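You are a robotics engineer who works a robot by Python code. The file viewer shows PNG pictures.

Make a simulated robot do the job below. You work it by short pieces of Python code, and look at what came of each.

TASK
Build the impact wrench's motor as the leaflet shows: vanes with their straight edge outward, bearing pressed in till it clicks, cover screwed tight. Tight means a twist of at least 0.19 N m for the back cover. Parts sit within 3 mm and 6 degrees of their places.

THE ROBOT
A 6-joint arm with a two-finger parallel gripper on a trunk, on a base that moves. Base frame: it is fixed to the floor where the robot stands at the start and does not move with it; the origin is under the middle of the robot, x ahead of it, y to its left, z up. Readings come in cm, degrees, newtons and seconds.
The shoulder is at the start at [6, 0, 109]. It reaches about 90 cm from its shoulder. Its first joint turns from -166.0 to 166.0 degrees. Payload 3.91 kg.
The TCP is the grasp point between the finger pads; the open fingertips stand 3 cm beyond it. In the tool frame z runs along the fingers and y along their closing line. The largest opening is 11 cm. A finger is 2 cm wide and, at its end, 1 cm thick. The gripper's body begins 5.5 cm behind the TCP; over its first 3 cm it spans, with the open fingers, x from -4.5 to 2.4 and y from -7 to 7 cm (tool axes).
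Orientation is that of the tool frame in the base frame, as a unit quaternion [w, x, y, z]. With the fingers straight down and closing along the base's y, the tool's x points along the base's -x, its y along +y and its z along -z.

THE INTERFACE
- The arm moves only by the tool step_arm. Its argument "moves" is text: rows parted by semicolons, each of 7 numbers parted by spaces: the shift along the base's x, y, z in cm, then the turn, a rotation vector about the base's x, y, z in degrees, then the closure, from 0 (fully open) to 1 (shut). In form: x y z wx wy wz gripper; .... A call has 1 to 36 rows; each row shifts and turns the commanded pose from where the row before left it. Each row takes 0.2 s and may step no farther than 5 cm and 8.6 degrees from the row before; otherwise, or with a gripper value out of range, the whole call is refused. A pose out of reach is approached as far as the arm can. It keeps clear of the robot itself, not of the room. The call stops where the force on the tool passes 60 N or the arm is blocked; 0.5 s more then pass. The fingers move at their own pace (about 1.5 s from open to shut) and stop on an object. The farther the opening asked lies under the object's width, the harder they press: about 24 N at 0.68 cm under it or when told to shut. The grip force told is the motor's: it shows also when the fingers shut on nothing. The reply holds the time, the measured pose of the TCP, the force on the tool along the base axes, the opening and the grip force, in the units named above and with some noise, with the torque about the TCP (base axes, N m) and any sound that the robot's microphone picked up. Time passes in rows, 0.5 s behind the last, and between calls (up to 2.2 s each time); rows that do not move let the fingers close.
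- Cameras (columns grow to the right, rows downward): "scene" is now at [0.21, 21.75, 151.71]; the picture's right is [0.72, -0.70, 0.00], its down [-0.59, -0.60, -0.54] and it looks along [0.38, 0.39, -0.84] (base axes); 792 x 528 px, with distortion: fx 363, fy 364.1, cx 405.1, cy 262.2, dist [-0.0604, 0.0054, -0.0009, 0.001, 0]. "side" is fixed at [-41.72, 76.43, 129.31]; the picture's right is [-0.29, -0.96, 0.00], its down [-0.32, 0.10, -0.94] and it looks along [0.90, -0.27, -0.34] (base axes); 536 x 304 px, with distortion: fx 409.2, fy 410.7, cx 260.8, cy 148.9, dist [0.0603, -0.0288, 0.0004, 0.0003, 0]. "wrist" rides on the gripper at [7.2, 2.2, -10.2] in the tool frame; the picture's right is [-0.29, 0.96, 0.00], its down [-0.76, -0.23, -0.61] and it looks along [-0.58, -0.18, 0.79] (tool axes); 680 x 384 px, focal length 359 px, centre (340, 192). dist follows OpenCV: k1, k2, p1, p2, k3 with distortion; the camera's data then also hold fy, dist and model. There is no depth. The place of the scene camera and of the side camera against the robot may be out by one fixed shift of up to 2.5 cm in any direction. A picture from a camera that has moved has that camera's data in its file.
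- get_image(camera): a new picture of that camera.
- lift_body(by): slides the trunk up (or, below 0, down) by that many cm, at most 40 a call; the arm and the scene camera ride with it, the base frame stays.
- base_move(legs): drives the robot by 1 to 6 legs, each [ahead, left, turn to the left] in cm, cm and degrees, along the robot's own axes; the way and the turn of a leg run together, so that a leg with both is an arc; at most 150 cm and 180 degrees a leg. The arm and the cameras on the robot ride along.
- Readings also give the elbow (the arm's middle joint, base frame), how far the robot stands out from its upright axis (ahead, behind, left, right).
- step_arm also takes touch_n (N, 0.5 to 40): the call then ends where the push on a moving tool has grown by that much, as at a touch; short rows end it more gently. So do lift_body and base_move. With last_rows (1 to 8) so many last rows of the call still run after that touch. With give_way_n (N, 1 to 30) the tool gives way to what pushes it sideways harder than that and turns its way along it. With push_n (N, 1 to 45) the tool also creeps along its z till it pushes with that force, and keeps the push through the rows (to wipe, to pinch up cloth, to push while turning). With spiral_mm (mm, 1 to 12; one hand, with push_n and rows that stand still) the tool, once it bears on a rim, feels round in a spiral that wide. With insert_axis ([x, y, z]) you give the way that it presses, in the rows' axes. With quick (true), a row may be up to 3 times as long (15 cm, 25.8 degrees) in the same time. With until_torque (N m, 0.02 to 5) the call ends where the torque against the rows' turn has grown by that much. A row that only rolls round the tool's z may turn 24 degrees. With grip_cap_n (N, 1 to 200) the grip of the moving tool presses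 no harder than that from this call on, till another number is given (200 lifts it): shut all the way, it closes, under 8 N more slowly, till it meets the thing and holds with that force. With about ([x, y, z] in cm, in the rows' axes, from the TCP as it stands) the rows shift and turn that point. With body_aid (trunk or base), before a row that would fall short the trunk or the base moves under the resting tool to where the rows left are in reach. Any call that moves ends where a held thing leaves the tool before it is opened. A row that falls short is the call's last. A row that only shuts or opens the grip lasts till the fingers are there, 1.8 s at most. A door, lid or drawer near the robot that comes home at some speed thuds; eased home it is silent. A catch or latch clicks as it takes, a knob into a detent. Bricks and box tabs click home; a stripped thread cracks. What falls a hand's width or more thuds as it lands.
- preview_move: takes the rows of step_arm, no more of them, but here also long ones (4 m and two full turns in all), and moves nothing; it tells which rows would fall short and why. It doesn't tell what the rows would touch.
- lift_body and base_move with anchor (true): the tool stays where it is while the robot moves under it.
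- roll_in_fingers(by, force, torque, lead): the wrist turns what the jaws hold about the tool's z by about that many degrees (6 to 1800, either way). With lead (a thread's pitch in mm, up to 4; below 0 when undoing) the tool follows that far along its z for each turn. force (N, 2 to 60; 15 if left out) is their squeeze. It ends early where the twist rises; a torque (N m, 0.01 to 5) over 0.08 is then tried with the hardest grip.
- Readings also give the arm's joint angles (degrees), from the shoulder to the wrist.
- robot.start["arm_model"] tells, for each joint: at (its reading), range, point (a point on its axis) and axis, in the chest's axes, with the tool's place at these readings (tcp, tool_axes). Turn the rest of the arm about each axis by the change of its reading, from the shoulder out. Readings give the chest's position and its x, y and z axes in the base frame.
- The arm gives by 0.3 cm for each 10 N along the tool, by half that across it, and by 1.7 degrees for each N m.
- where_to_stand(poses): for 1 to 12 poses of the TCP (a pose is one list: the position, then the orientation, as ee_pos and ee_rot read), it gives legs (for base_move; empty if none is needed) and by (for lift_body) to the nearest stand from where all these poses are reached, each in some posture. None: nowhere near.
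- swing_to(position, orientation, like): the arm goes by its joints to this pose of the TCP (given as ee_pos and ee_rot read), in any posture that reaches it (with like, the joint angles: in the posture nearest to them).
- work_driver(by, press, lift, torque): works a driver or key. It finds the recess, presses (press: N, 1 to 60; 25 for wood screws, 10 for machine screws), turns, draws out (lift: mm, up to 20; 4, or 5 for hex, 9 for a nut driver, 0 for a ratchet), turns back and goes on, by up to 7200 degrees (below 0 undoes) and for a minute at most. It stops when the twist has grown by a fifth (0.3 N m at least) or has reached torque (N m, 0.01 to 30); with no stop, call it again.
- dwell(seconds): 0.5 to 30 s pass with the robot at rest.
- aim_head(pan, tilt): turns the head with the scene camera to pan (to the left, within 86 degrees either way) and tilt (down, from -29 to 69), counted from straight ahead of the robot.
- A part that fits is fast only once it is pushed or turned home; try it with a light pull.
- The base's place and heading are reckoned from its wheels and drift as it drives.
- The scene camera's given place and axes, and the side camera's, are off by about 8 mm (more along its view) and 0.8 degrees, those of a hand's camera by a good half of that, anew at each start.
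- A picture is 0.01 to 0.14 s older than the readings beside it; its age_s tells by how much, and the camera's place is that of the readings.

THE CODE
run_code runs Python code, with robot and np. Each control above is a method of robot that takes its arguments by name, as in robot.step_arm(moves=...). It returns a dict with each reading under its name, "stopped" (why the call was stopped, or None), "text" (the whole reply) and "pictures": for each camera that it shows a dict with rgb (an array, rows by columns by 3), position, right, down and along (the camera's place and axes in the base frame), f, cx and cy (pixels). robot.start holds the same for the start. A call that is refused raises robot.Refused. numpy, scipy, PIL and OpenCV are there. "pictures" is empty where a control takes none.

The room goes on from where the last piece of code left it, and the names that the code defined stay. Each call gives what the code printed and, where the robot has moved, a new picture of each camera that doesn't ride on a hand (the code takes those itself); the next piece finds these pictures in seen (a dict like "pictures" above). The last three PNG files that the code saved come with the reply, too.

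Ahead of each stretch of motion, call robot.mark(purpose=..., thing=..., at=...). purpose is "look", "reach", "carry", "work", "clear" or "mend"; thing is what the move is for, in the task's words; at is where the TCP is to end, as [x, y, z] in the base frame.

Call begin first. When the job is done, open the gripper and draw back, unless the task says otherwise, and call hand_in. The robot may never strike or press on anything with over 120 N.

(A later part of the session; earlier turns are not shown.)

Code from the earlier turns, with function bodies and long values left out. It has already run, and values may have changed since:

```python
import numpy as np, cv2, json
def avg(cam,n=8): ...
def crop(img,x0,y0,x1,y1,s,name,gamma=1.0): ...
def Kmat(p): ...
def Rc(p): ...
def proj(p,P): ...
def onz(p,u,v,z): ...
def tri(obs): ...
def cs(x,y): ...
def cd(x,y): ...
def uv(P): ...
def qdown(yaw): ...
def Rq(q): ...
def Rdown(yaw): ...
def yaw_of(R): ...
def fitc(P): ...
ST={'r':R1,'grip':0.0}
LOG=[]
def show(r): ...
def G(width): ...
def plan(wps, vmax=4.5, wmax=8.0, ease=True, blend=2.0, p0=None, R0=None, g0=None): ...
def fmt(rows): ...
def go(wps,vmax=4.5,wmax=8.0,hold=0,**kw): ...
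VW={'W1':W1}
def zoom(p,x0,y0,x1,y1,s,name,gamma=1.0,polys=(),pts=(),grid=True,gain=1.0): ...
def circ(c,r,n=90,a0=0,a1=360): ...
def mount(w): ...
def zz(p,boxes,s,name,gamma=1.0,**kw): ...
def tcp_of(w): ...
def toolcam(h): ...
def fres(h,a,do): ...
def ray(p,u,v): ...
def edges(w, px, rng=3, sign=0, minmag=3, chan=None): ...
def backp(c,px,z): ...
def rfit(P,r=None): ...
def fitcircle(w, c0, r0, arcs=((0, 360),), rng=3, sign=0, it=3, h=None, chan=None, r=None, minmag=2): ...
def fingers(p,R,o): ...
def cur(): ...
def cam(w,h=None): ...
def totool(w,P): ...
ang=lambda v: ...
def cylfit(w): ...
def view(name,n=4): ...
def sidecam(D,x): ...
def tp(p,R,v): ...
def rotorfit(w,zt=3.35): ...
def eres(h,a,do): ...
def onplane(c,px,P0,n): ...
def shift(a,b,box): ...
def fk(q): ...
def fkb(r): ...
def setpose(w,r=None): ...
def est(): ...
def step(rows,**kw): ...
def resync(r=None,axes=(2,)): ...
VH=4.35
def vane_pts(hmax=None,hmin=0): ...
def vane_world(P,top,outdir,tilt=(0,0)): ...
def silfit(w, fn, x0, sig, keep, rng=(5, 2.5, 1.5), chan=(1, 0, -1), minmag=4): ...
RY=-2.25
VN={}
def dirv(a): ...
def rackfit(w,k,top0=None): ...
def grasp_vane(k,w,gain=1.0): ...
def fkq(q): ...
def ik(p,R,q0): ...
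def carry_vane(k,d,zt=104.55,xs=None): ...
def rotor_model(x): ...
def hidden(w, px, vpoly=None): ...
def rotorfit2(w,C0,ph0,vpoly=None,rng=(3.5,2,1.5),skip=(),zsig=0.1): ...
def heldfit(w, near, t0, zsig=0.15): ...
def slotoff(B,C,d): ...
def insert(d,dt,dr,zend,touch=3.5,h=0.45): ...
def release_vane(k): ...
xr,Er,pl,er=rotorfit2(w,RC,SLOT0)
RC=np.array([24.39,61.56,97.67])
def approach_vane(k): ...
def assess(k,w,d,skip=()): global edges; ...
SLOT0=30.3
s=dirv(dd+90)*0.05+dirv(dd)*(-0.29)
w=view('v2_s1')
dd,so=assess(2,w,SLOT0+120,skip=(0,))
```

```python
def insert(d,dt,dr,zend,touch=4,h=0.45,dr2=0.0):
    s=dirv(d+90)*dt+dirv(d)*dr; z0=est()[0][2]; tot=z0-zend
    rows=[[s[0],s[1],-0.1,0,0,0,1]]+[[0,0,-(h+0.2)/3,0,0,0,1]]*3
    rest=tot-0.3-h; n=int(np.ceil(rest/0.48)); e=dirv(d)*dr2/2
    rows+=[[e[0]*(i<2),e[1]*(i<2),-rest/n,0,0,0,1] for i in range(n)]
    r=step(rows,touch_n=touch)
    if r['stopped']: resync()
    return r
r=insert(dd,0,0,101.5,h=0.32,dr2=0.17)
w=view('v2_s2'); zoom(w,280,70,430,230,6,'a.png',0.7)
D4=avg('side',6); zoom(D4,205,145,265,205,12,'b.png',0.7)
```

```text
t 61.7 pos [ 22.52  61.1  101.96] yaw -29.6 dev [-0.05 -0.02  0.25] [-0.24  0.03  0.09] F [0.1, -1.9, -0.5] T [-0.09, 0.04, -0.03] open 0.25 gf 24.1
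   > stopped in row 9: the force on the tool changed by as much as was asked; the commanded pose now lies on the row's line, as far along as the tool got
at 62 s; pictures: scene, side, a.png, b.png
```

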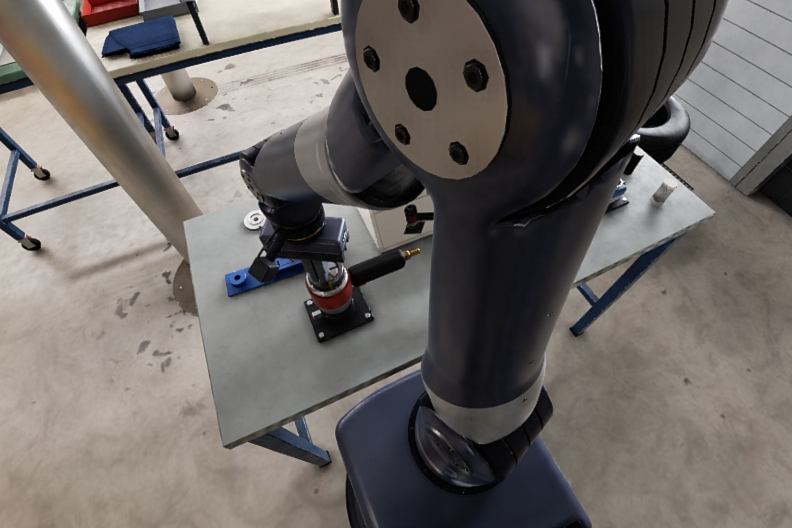

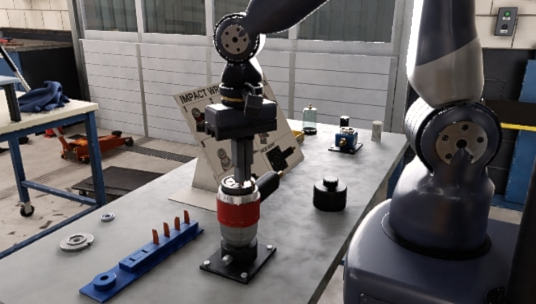

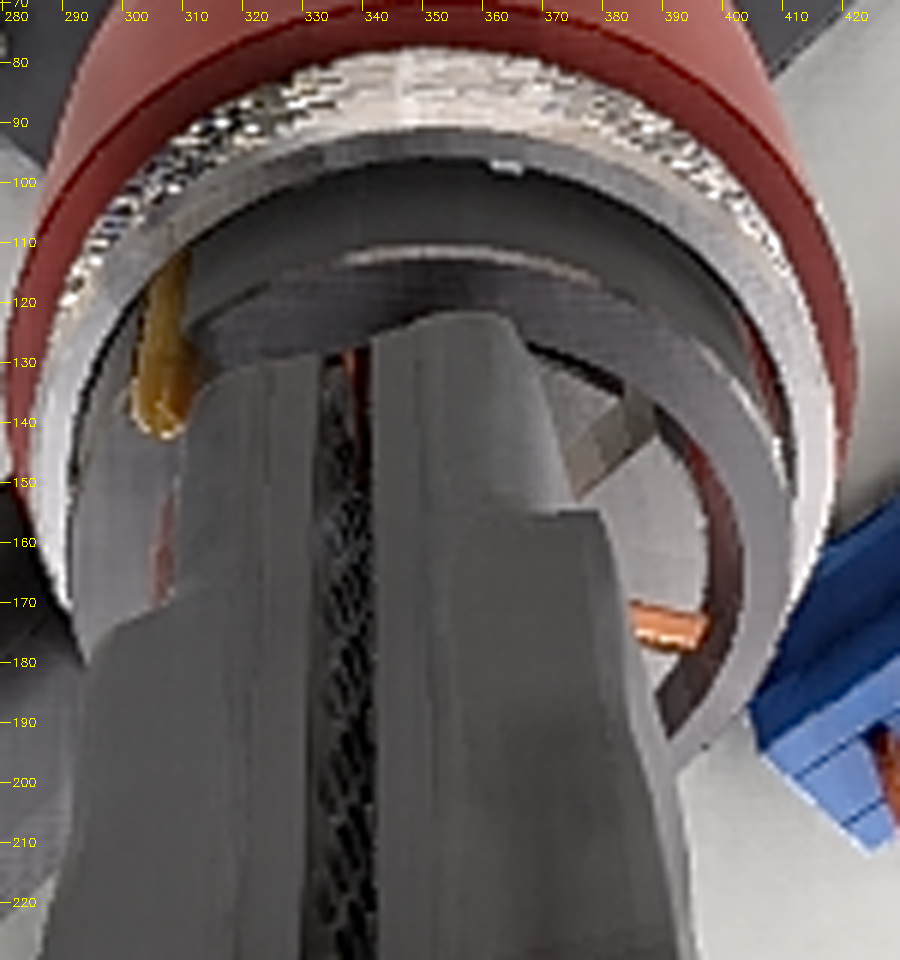

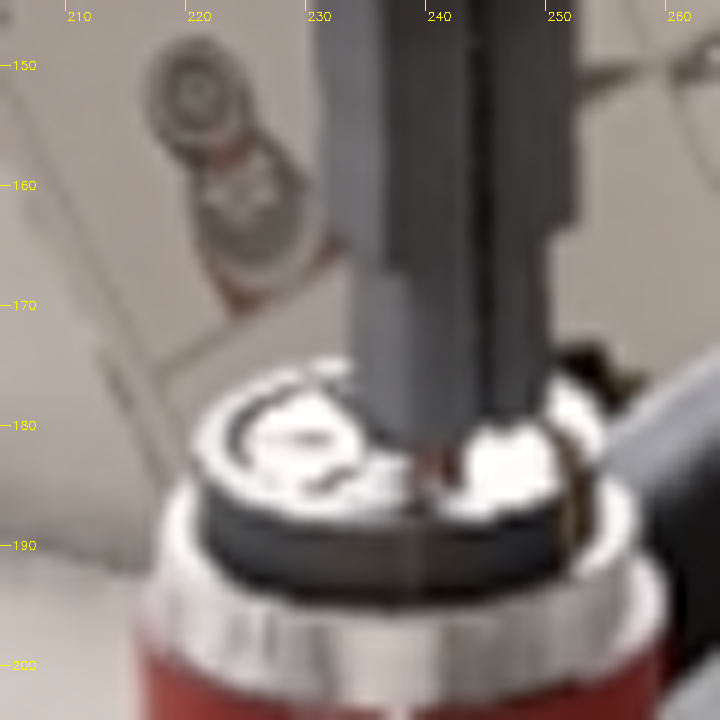

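```python
w=release_vane(2)
xr,Er,pl,er=rotorfit2(w,RC,SLOT0,skip=(0,2)); print(xr,er)
```

```text
t 63.3 pos [ 22.52  61.06 104.28] yaw -29.6 dev [-0.05 -0.07 -0.02] [0.21 0.11 0.15] F [0.7, 0.1, -0.1] T [0.02, 0.06, 0.01] open 1.45 gf 0.0
[24.466 61.559 97.727 30.04   0.214] 0.010382391155639104
at 63 s; pictures: scene, side, a.png, b.png
```

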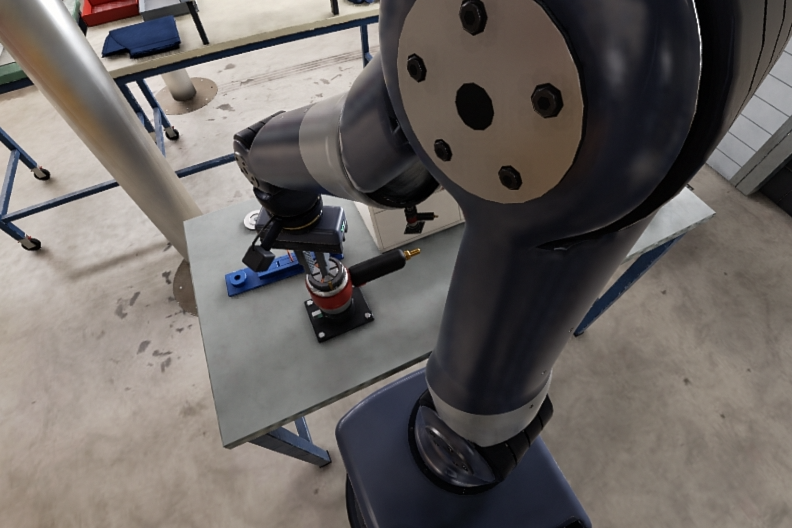

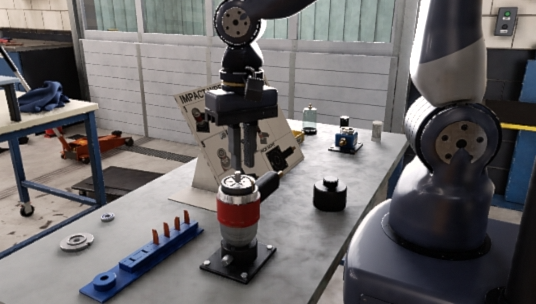

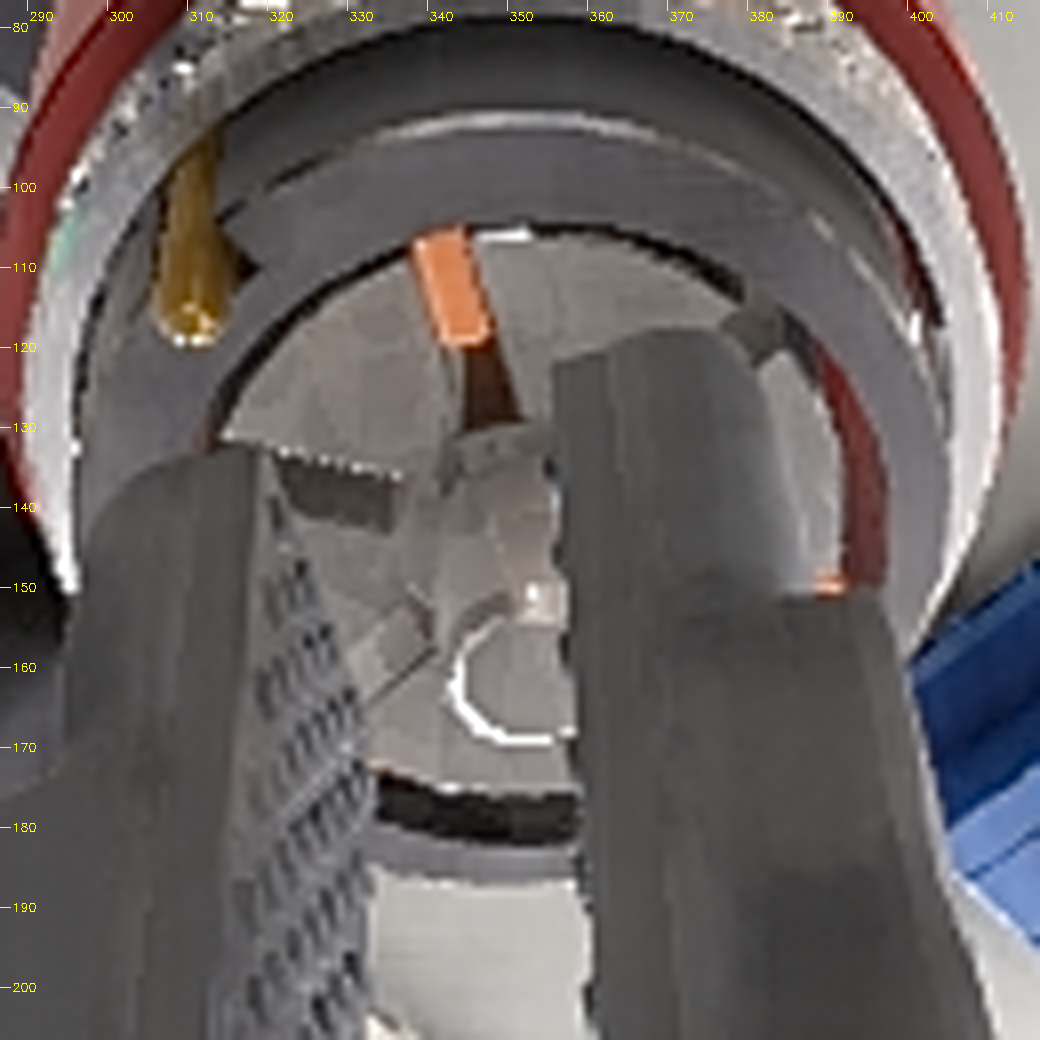

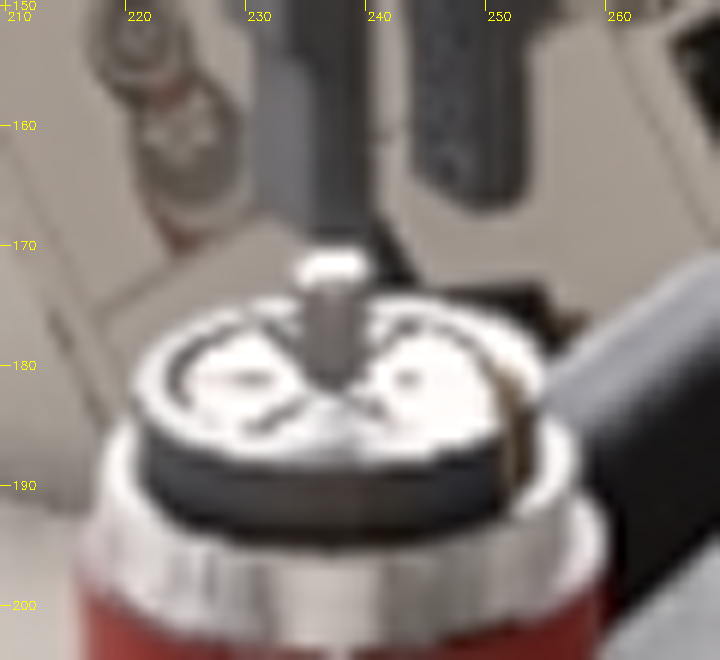

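```python
RC=np.array([24.43,61.55,97.67]); DEV=np.array([0.06,-0.07,-0.08])
def approach_vane(k):
    top,od=VN[k]; g=top-dirv(od)*0.2+np.array([-0.10,-0.05,0])-np.array([0.12,-0.14,0])
    robot.mark(purpose='reach',thing='vane',at=[g[0],g[1],89.1])
    p,R=cur(); m=p+(g-p)*0.45; m[2]=104.0
    yw=yaw_of(R); t=g.copy(); t[2]=91.2; t2=g-(g-p)*0.03; t2[2]=93.5
    go([(m,Rdown(yw+(RY-yw)*0.5),G(1.4)),(t2,Rdown(RY),G(1.4)),(t,None,G(1.4))],vmax=4.2,wmax=8.3)
    w=view('v%d_a'%k); tp_,tl,E,poly,e=rackfit(w,k,top+[-0.10,-0.05,0.08]); w['vane']=tp_; w['err']=e
    print('vane',tp_,'shift',tp_-top,'tilt',tl,'err',e,'in tool',totool(w,tp_))
    zoom(w,290,70,400,170,9,'c.png',0.8,polys=[poly],pts=E); return w
def fetch(k,d,skip):
    w=approach_vane(k); t=totool(w,w['vane'])
    assert w['err']<0.35 and abs(t[1])<0.45 and abs(t[0])<0.7 and 3.7<t[2]<4.7
    w=grasp_vane(k,w)
    assert ST['r']['opening']>0.15 and np.linalg.norm(ST['r']['contact_force'])<4
    zb=totool(w,VW['v%d_a'%k]['vane'])[2]+VH
    w=carry_vane(k,d,zt=97.67+0.5+zb+0.08)
    return assess(k,w,d,skip)
dd,so=fetch(3,SLOT0-60,(0,2))
```

```text
t 65.8 pos [31.41 76.72 91.11] yaw -2.1 dev [-0.12  0.19 -0.09] [-0.16  0.1   0.12] F [0.2, 0.2, -0.8] T [0.01, -0.01, 0.0] open 1.45 gf 0.0
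vane [31.74  76.645 87.042] shift [-0.155  0.07   0.142] tilt [-0.017  0.493] err 0.1026436559807065 in tool [-0.209 -0.274  4.069]
move [ 0.189 -0.2   -1.868]
t 67.2 pos [31.71 76.4  89.28] yaw -2.2 dev [-0.    0.07 -0.06] [0.05 0.22 0.08] F [-1.0, -0.8, 0.2] T [-0.01, 0.0, 0.04] open 0.22 gf 23.8
t 69.9 pos [ 26.13  62.   104.93] yaw -29.4 dev [-0.08 -0.12  0.09] [0.08 0.24 0.33] F [-0.1, 0.6, 0.1] T [0.04, 0.03, 0.01] open 0.22 gf 23.7
t0 [-0.192  0.     2.234] vanefit [ 0.047  0.016  0.112  0.365 -0.013] 0.22 bottom in tool [-0.163  0.033  6.696] 
rotor [24.436 61.617 97.764 29.213  0.206] 0.014 slot -30.78700304900065 
(radial,tangential,height) [[ 1.868  0.007  0.465]
 [ 1.098 -0.012  0.464]]
at 70 s; pictures: scene, side, c.png, a.png, b.png
```

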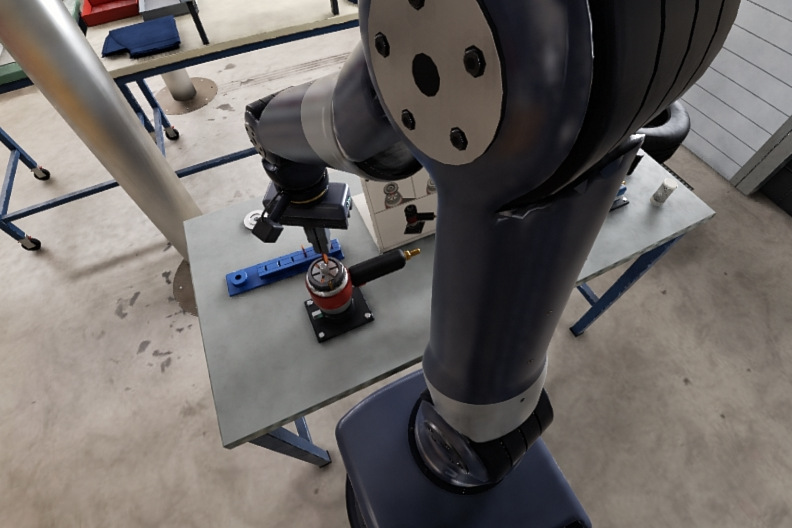

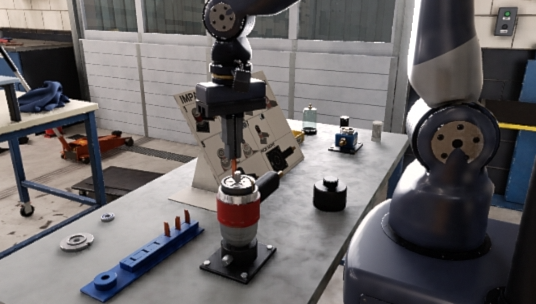

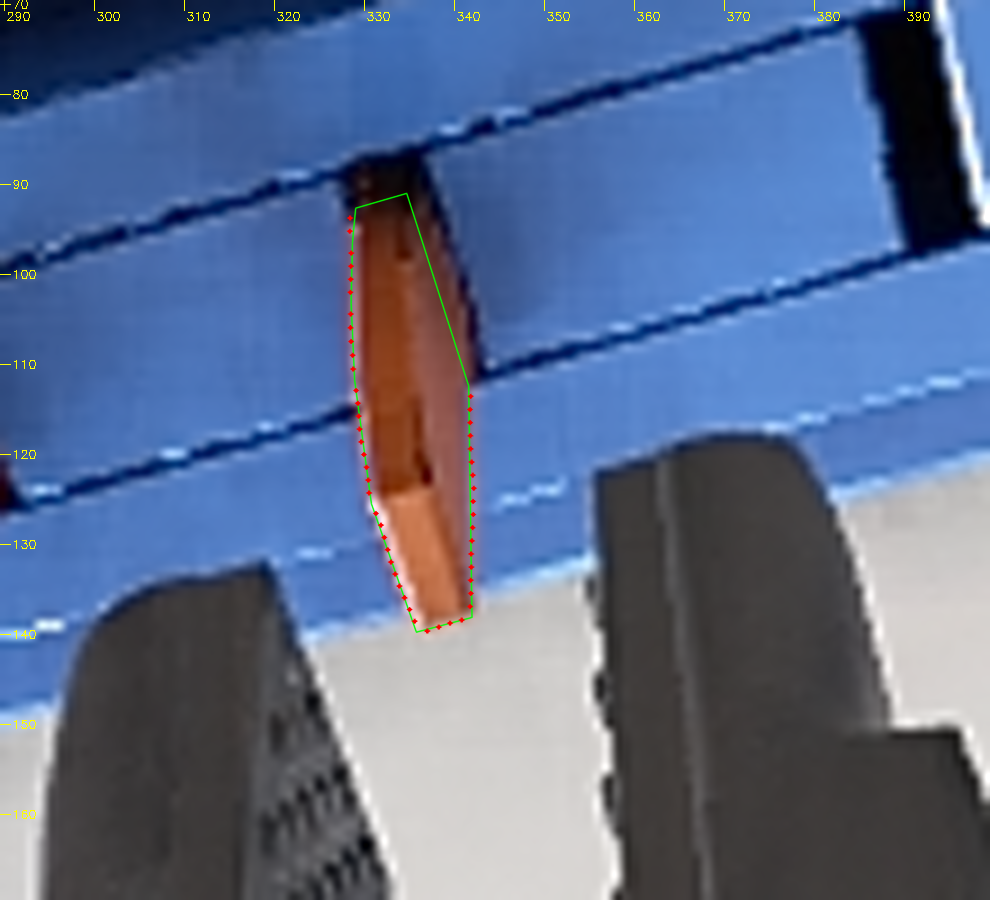

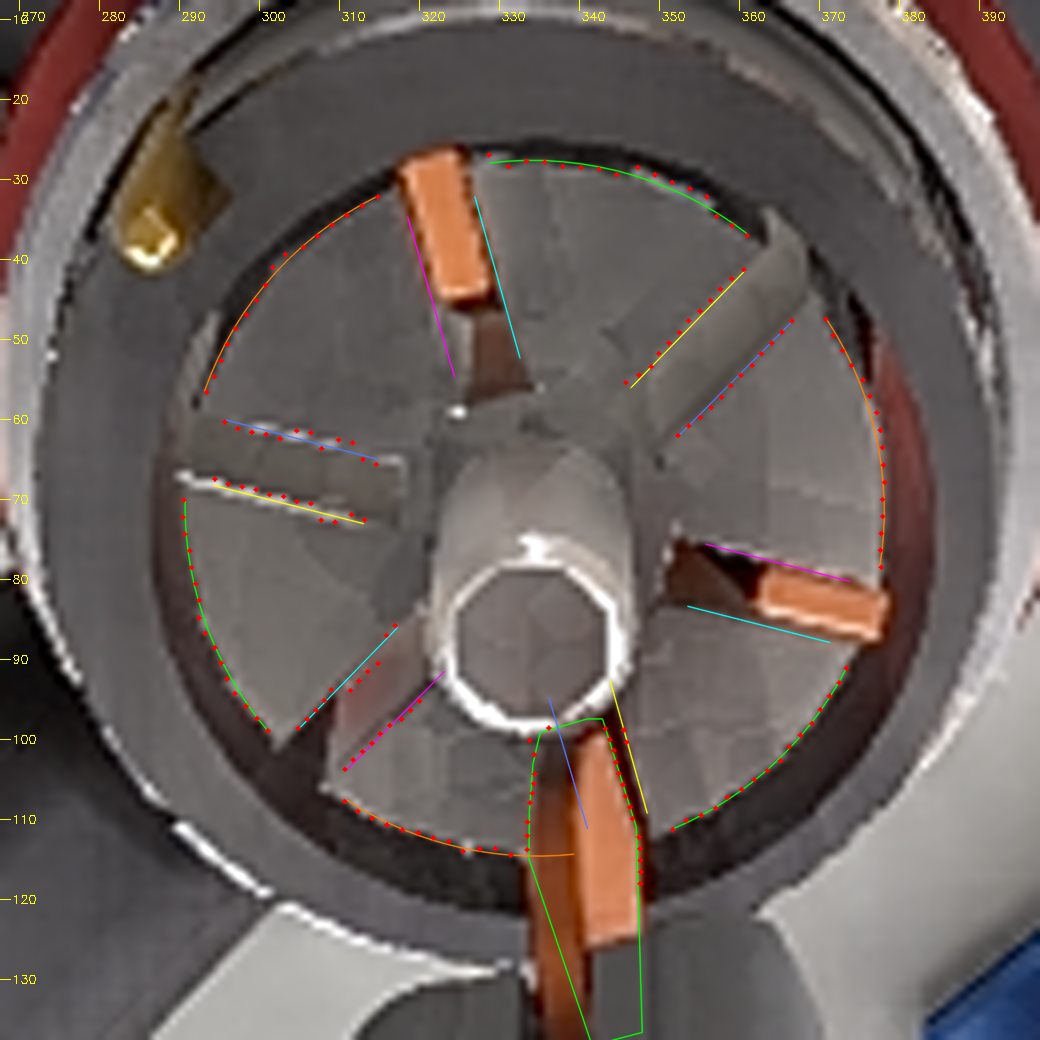

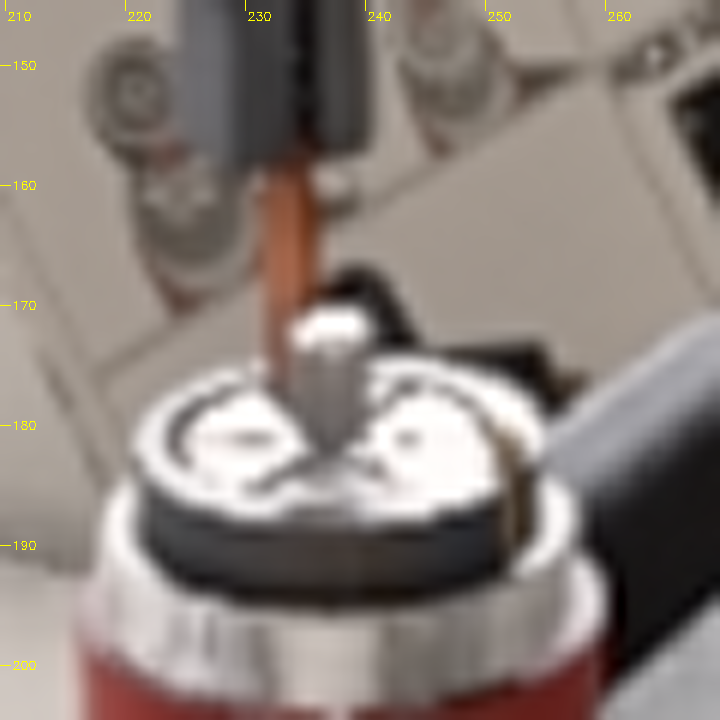

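```python
r=insert(dd,0.01,0,101.1,h=0.55,dr2=0.22,touch=4.5)
if est()[0][2]<102.2:
    w=release_vane(3)
    xr,Er,pl,er=rotorfit2(w,RC,30,skip=(0,2,5)); print(xr,er)
else:
    w=view('v3_s1'); dd,so=assess(3,w,SLOT0-60,(0,2))
```

```text
t 73.3 pos [ 26.41  62.13 101.08] yaw -29.4 dev [-0.01 -0.05  0.07] [ 0.18 -0.21  0.34] F [0.7, -1.3, -0.3] T [-0.09, 0.0, 0.0] open 0.22 gf 24.1
t 74.7 pos [ 26.43  62.18 104.42] yaw -29.3 dev [ 0.02 -0.01  0.12] [ 0.2  -0.25  0.38] F [-0.6, -1.0, 0.6] T [-0.01, -0.03, 0.0] open 1.39 gf 0.2
[24.463 61.554 97.8   30.667  0.207] 0.015060307945620632
at 75 s; pictures: scene, side, a.png, b.png
```

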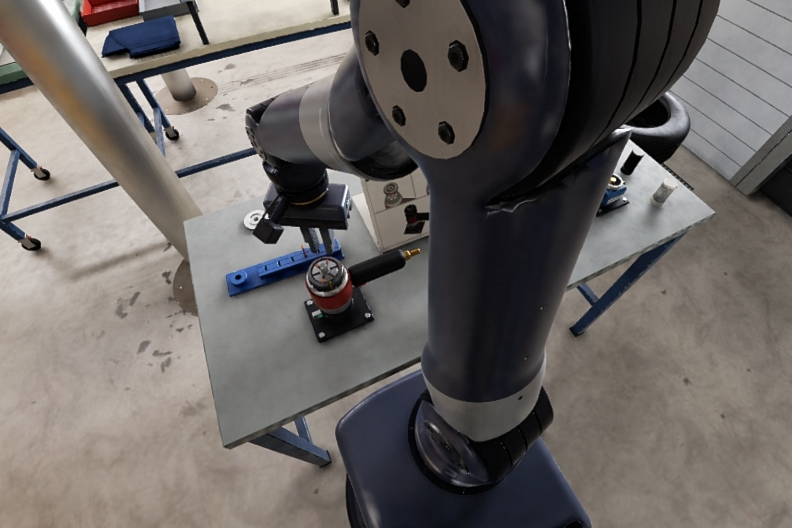

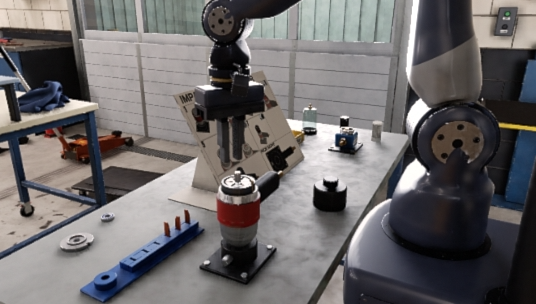

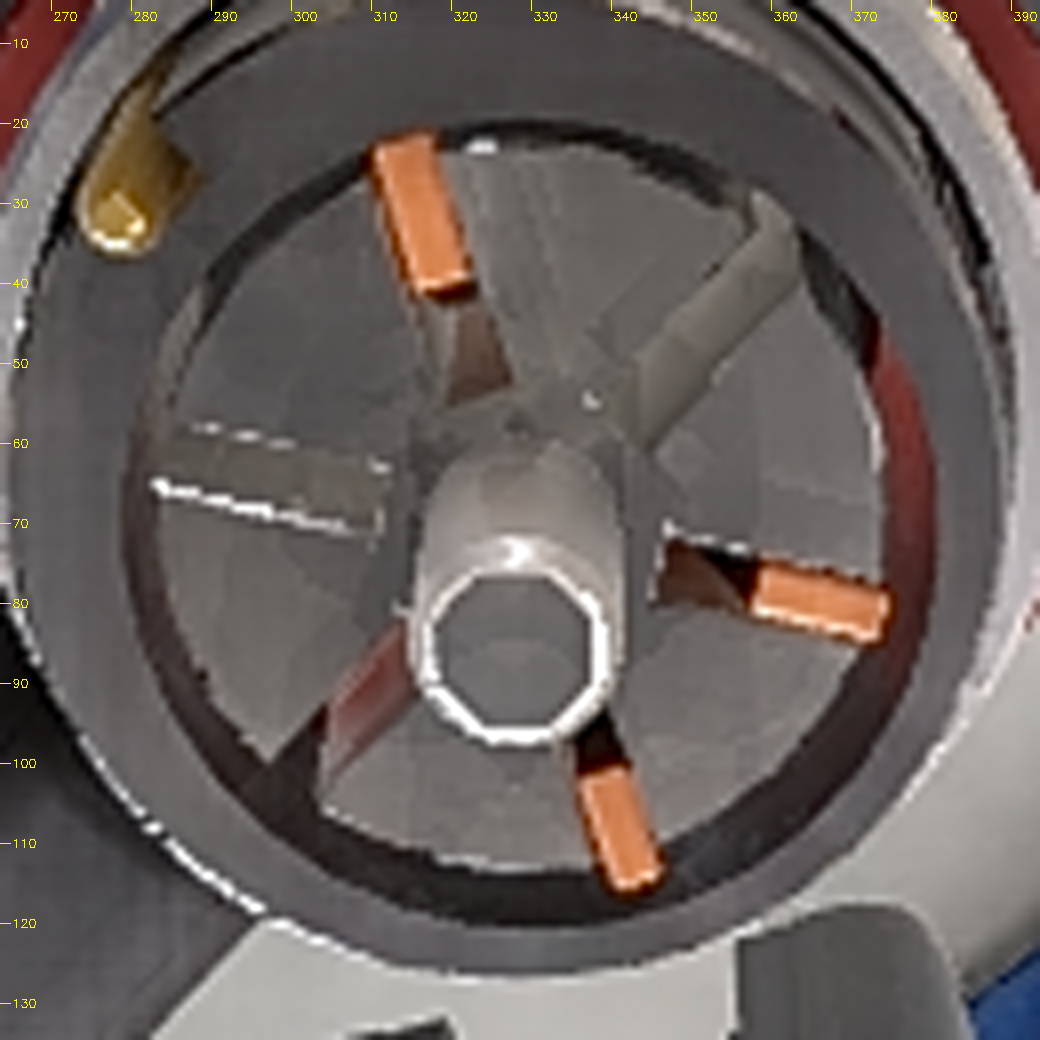

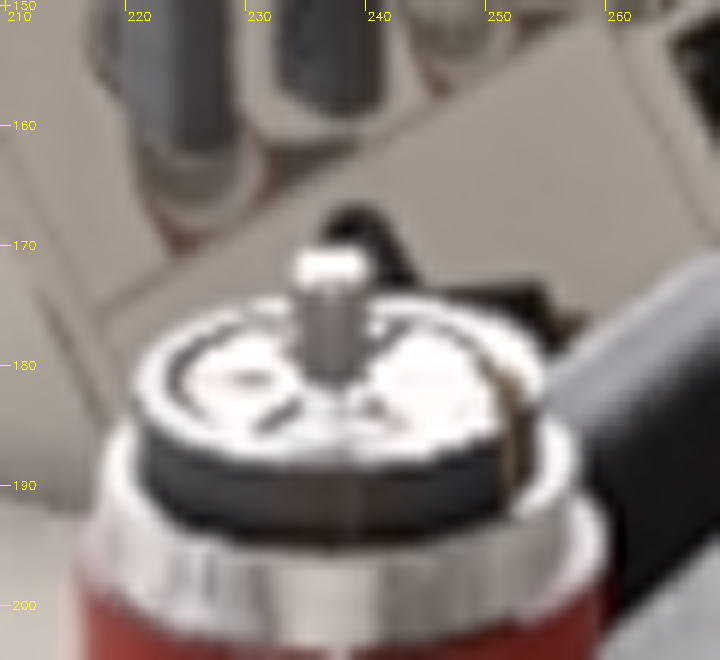

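```python
SLOT0=30.4; DEV=np.array([0.04,-0.07,-0.02])
dd,so=fetch(4,SLOT0+60,(0,2,5))
```

```text
t 76.9 pos [33.59 74.38 91.19] yaw -2.3 dev [ 0.02  0.07 -0.01] [ 0.04 -0.02 -0.06] F [0.4, -0.3, 0.6] T [-0.01, -0.01, 0.01] open 1.39 gf 0.0
vane [33.832 74.293 87.04 ] shift [-0.104 -0.058  0.14 ] tilt [0.212 0.547] err 0.10031381818922197 in tool [-0.115 -0.224  4.15 ]
move [ 0.09 -0.22 -1.95]
t 78.6 pos [33.69 74.06 89.18] yaw -2.3 dev [ 0.03 -0.03 -0.07] [ 0.22  0.2  -0.04] F [0.4, -0.7, 0.0] T [0.0, 0.01, 0.0] open 0.2 gf 24.1
t 83.1 pos [ 23.15  62.94 104.65] yaw 90.4 dev [ 0.11 -0.02 -0.09] [-0.03  0.23 -0.01] F [-0.4, 0.6, -0.1] T [0.0, 0.04, 0.01] open 0.2 gf 23.7
t0 [-0.264  0.     2.143] vanefit [ 0.016 -0.002 -0.036  0.294 -0.221] 0.14 bottom in tool [-0.253  0.007  6.457] 
rotor [24.39  61.572 97.837 30.388  0.217] 0.0105 slot 90.38772267530928 
(radial,tangential,height) [[ 2.113 -0.073  0.361]
 [ 1.343 -0.073  0.358]]
at 83 s; pictures: scene, side, c.png, a.png, b.png
```

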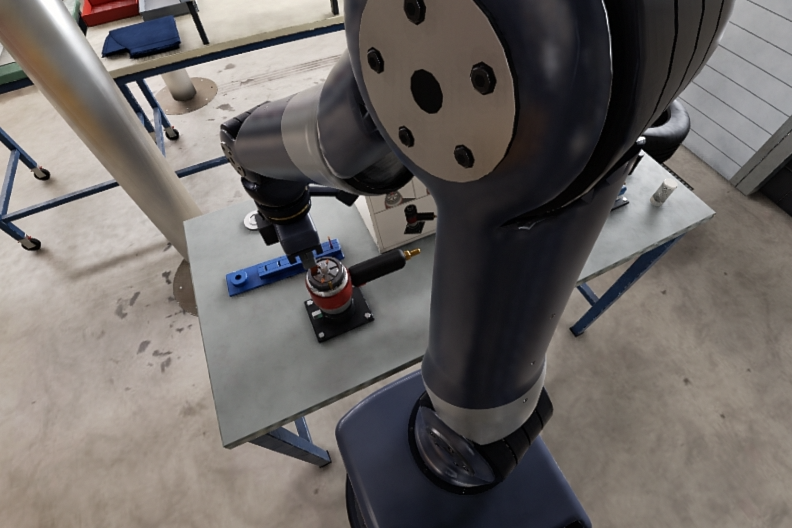

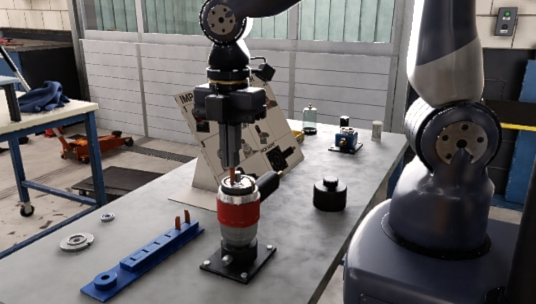

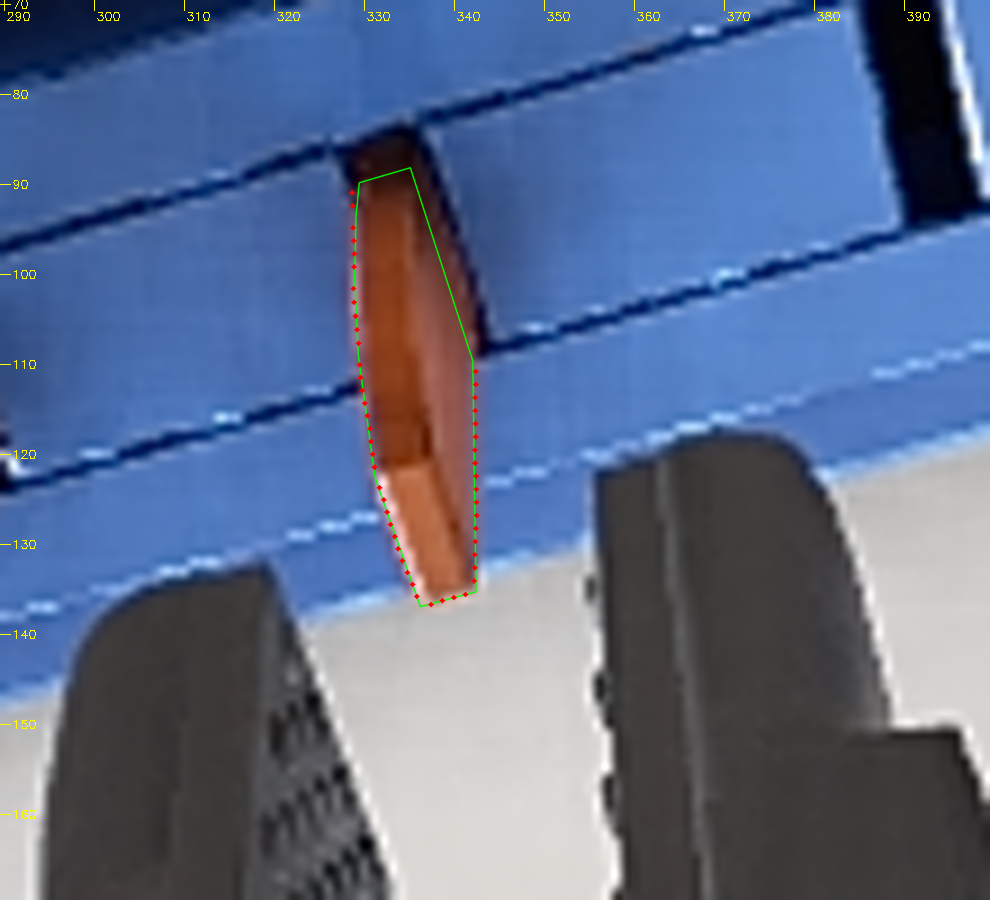

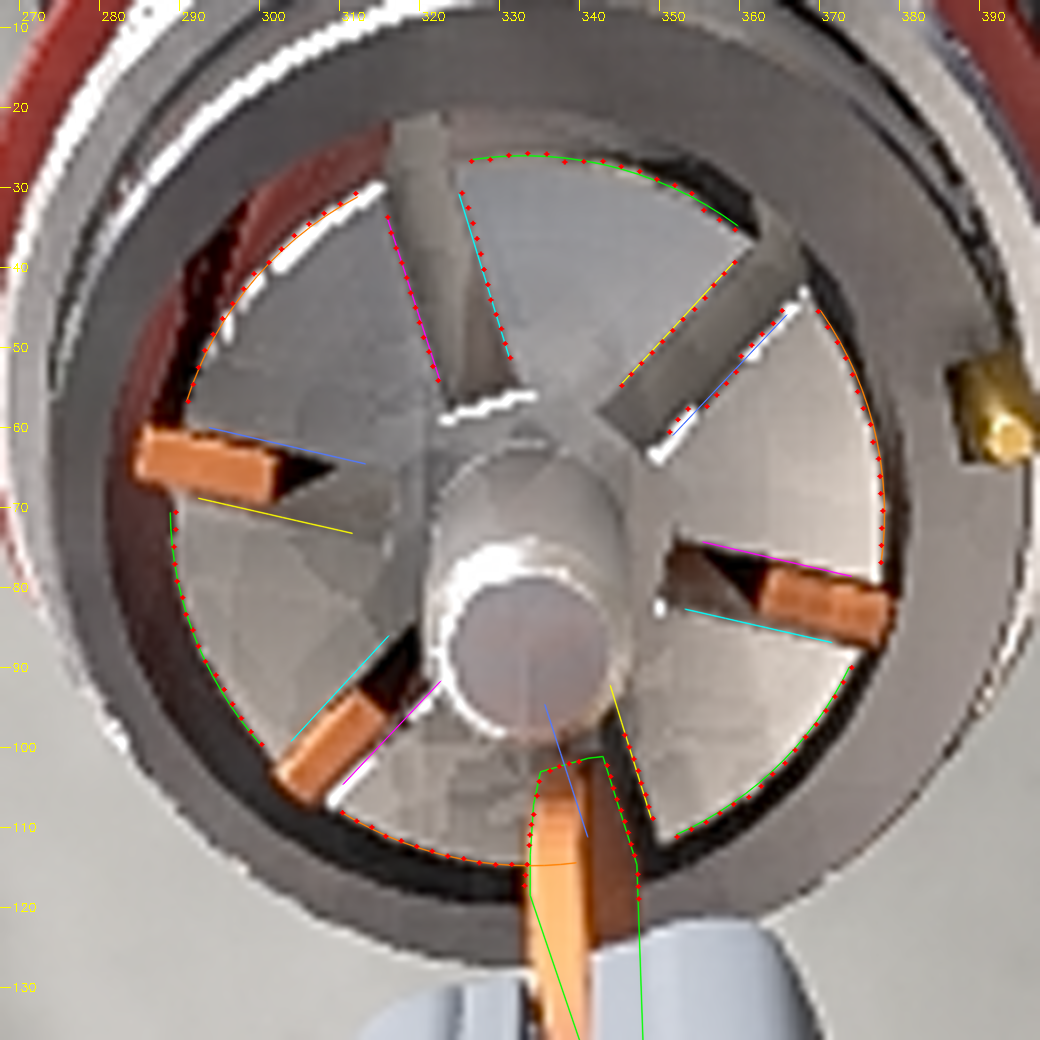

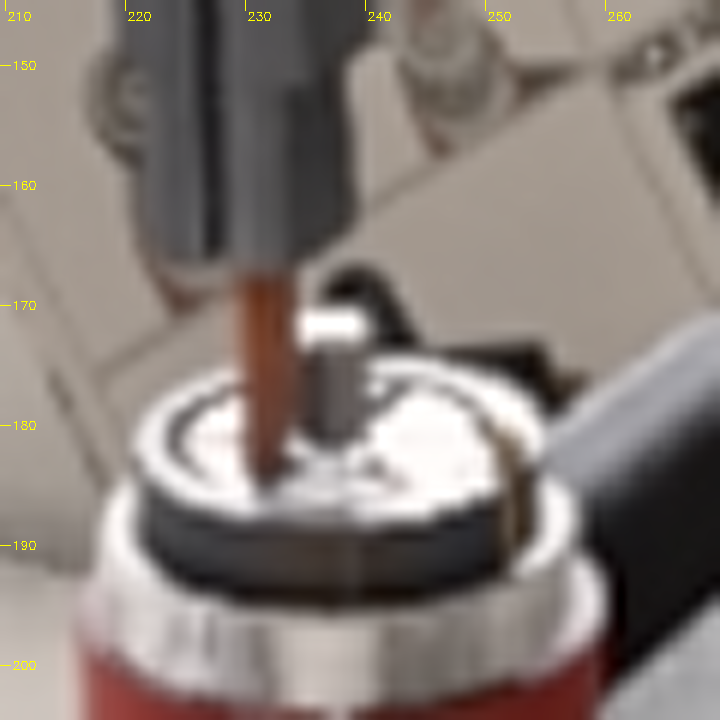

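```python
def finish(k,dd,dt,dr,dr2,h,zend,skip,touch=4.5):
    global w,so
    r=insert(dd,dt,dr,zend,h=h,dr2=dr2,touch=touch)
    if est()[0][2]<102.3:
        w=release_vane(k)
        xr,Er,pl,er=rotorfit2(w,RC,SLOT0,skip=skip); print(xr,er)
    else:
        w=view('v%d_s%d'%(k,len(LOG))); dd,so=assess(k,w,dd,skip)
finish(4,dd,0.07,0,0,0.4,101.1,(0,1,2,5))
```

```text
t 85.6 pos [ 23.04  62.87 101.16] yaw 90.4 dev [ 0.05 -0.03 -0.03] [-0.09  0.22 -0.05] F [-0.5, 0.1, 0.0] T [-0.04, 0.01, -0.01] open 0.2 gf 24.2
t 87.2 pos [ 23.11  62.93 104.28] yaw 90.4 dev [ 0.12  0.02 -0.02] [-0.14  0.17 -0.03] F [1.2, 0.3, -0.6] T [0.04, 0.03, -0.01] open 1.41 gf 0.1
[24.345 61.61  97.814 30.534  0.204] 0.009758759226226266
at 87 s; pictures: scene, side, a.png, b.png
```

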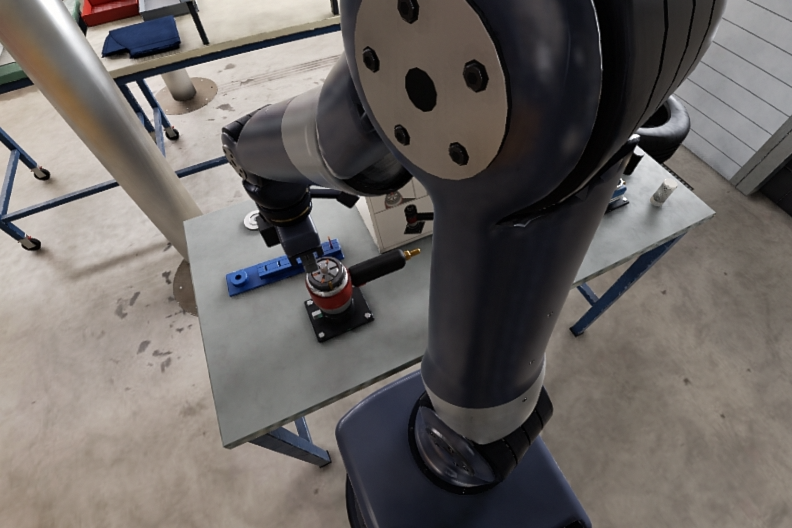

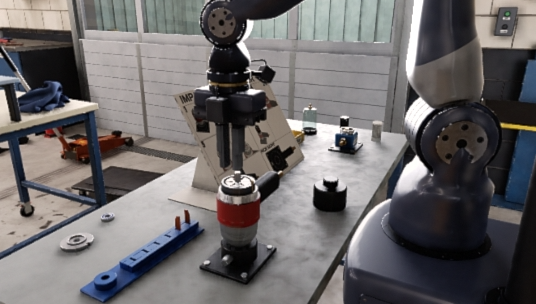

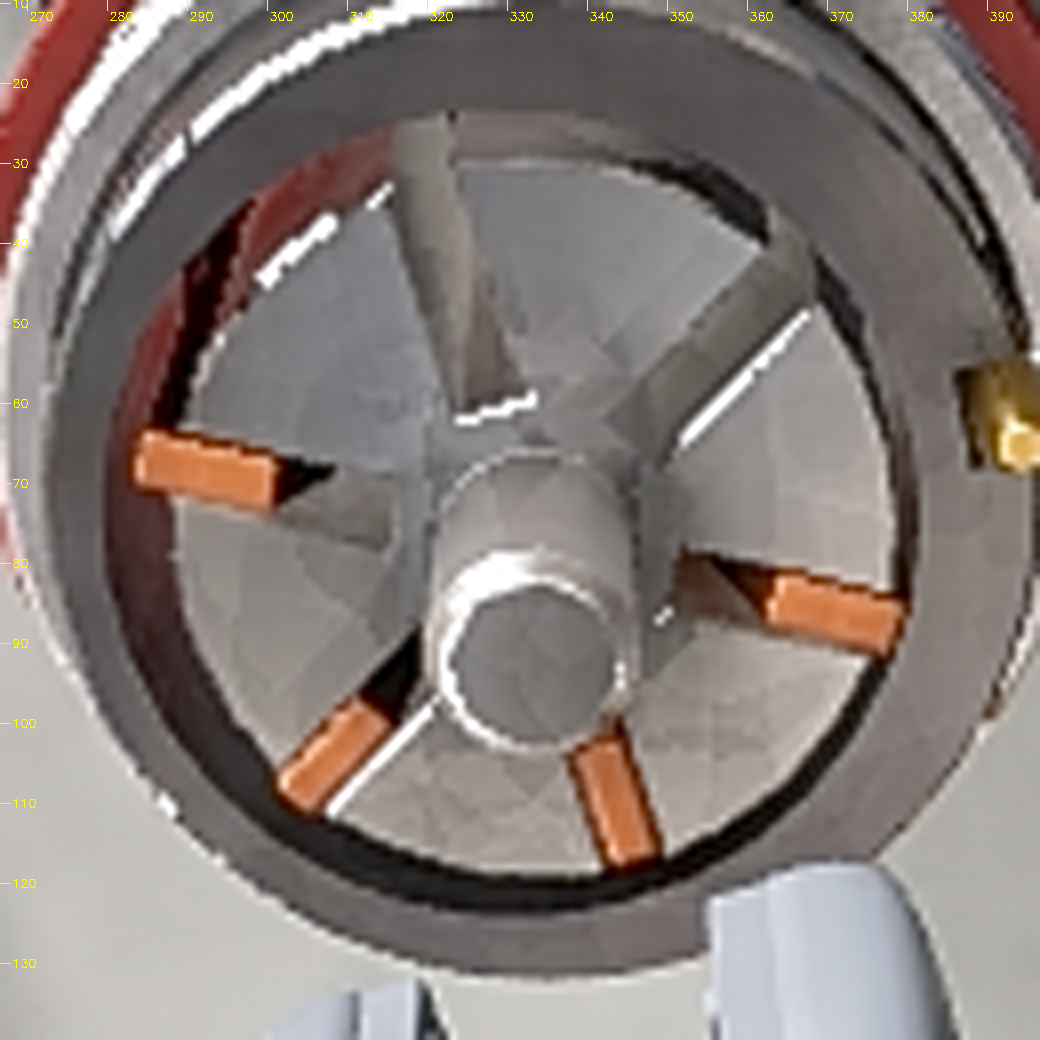

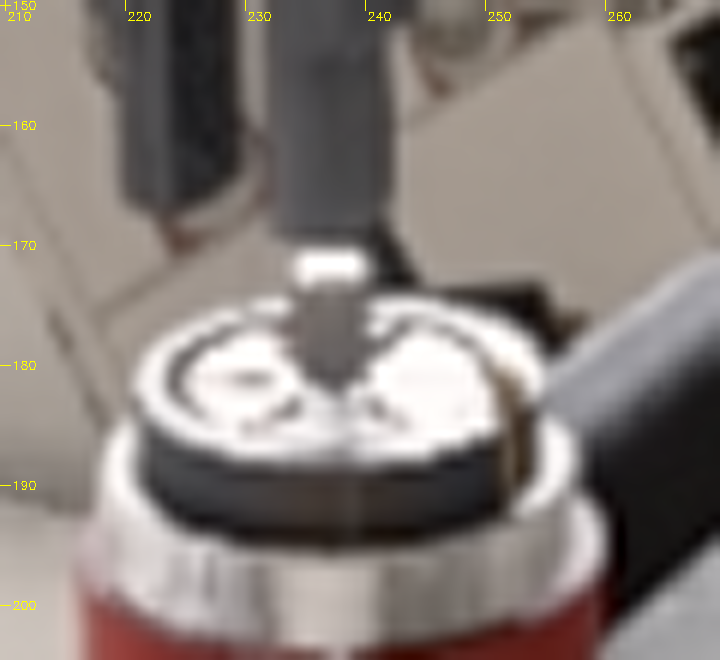

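```python
print('leaflet foot',uv(backp(cam(VW['r1']),[(92,264)],81.85)[0]),uv(backp(cam(VW['r3']),[(288,154)],81.9)[0]))
dd,so=fetch(5,SLOT0+180,(0,1,2,5))
```

```text
leaflet foot [-11.902  89.725  81.85 ] [-12.134  70.614  81.9  ]
t 90.8 pos [35.18 71.57 91.2 ] yaw -2.2 dev [0.24 0.03 0.  ] [-0.02  0.12  0.  ] F [0.0, -0.5, -0.6] T [-0.03, -0.01, 0.0] open 1.41 gf 0.0
vane [35.034 71.234 87.002] shift [ 0.014 -0.08   0.102] tilt [-0.316 -0.179] err 0.0979847440756486 in tool [ 0.333 -0.151  4.202]
move [ 0.001 -0.202 -2.002]
t 92.1 pos [35.14 71.42 89.14] yaw -2.2 dev [ 0.2   0.08 -0.06] [-0.01  0.07  0.06] F [0.4, 0.3, -0.1] T [-0.01, 0.03, 0.02] open 0.21 gf 24.4
t 95.6 pos [ 24.01  59.95 104.67] yaw 30.5 dev [ 0.1   0.17 -0.07] [0.12 0.24 0.05] F [0.3, 0.1, -0.1] T [0.0, 0.01, -0.05] open 0.21 gf 24.3
t0 [0.204 0.    2.138] vanefit [ 0.025 -0.004  0.005  0.079 -0.113] 0.14 bottom in tool [ 0.242 -0.03   6.493] 
rotor [24.349 61.536 97.912 28.522  0.21 ] 0.0075 slot 208.52196333124897 
(radial,tangential,height) [[1.85  0.136 0.26 ]
 [1.08  0.11  0.258]]
at 96 s; pictures: scene, side, c.png, a.png, b.png
```

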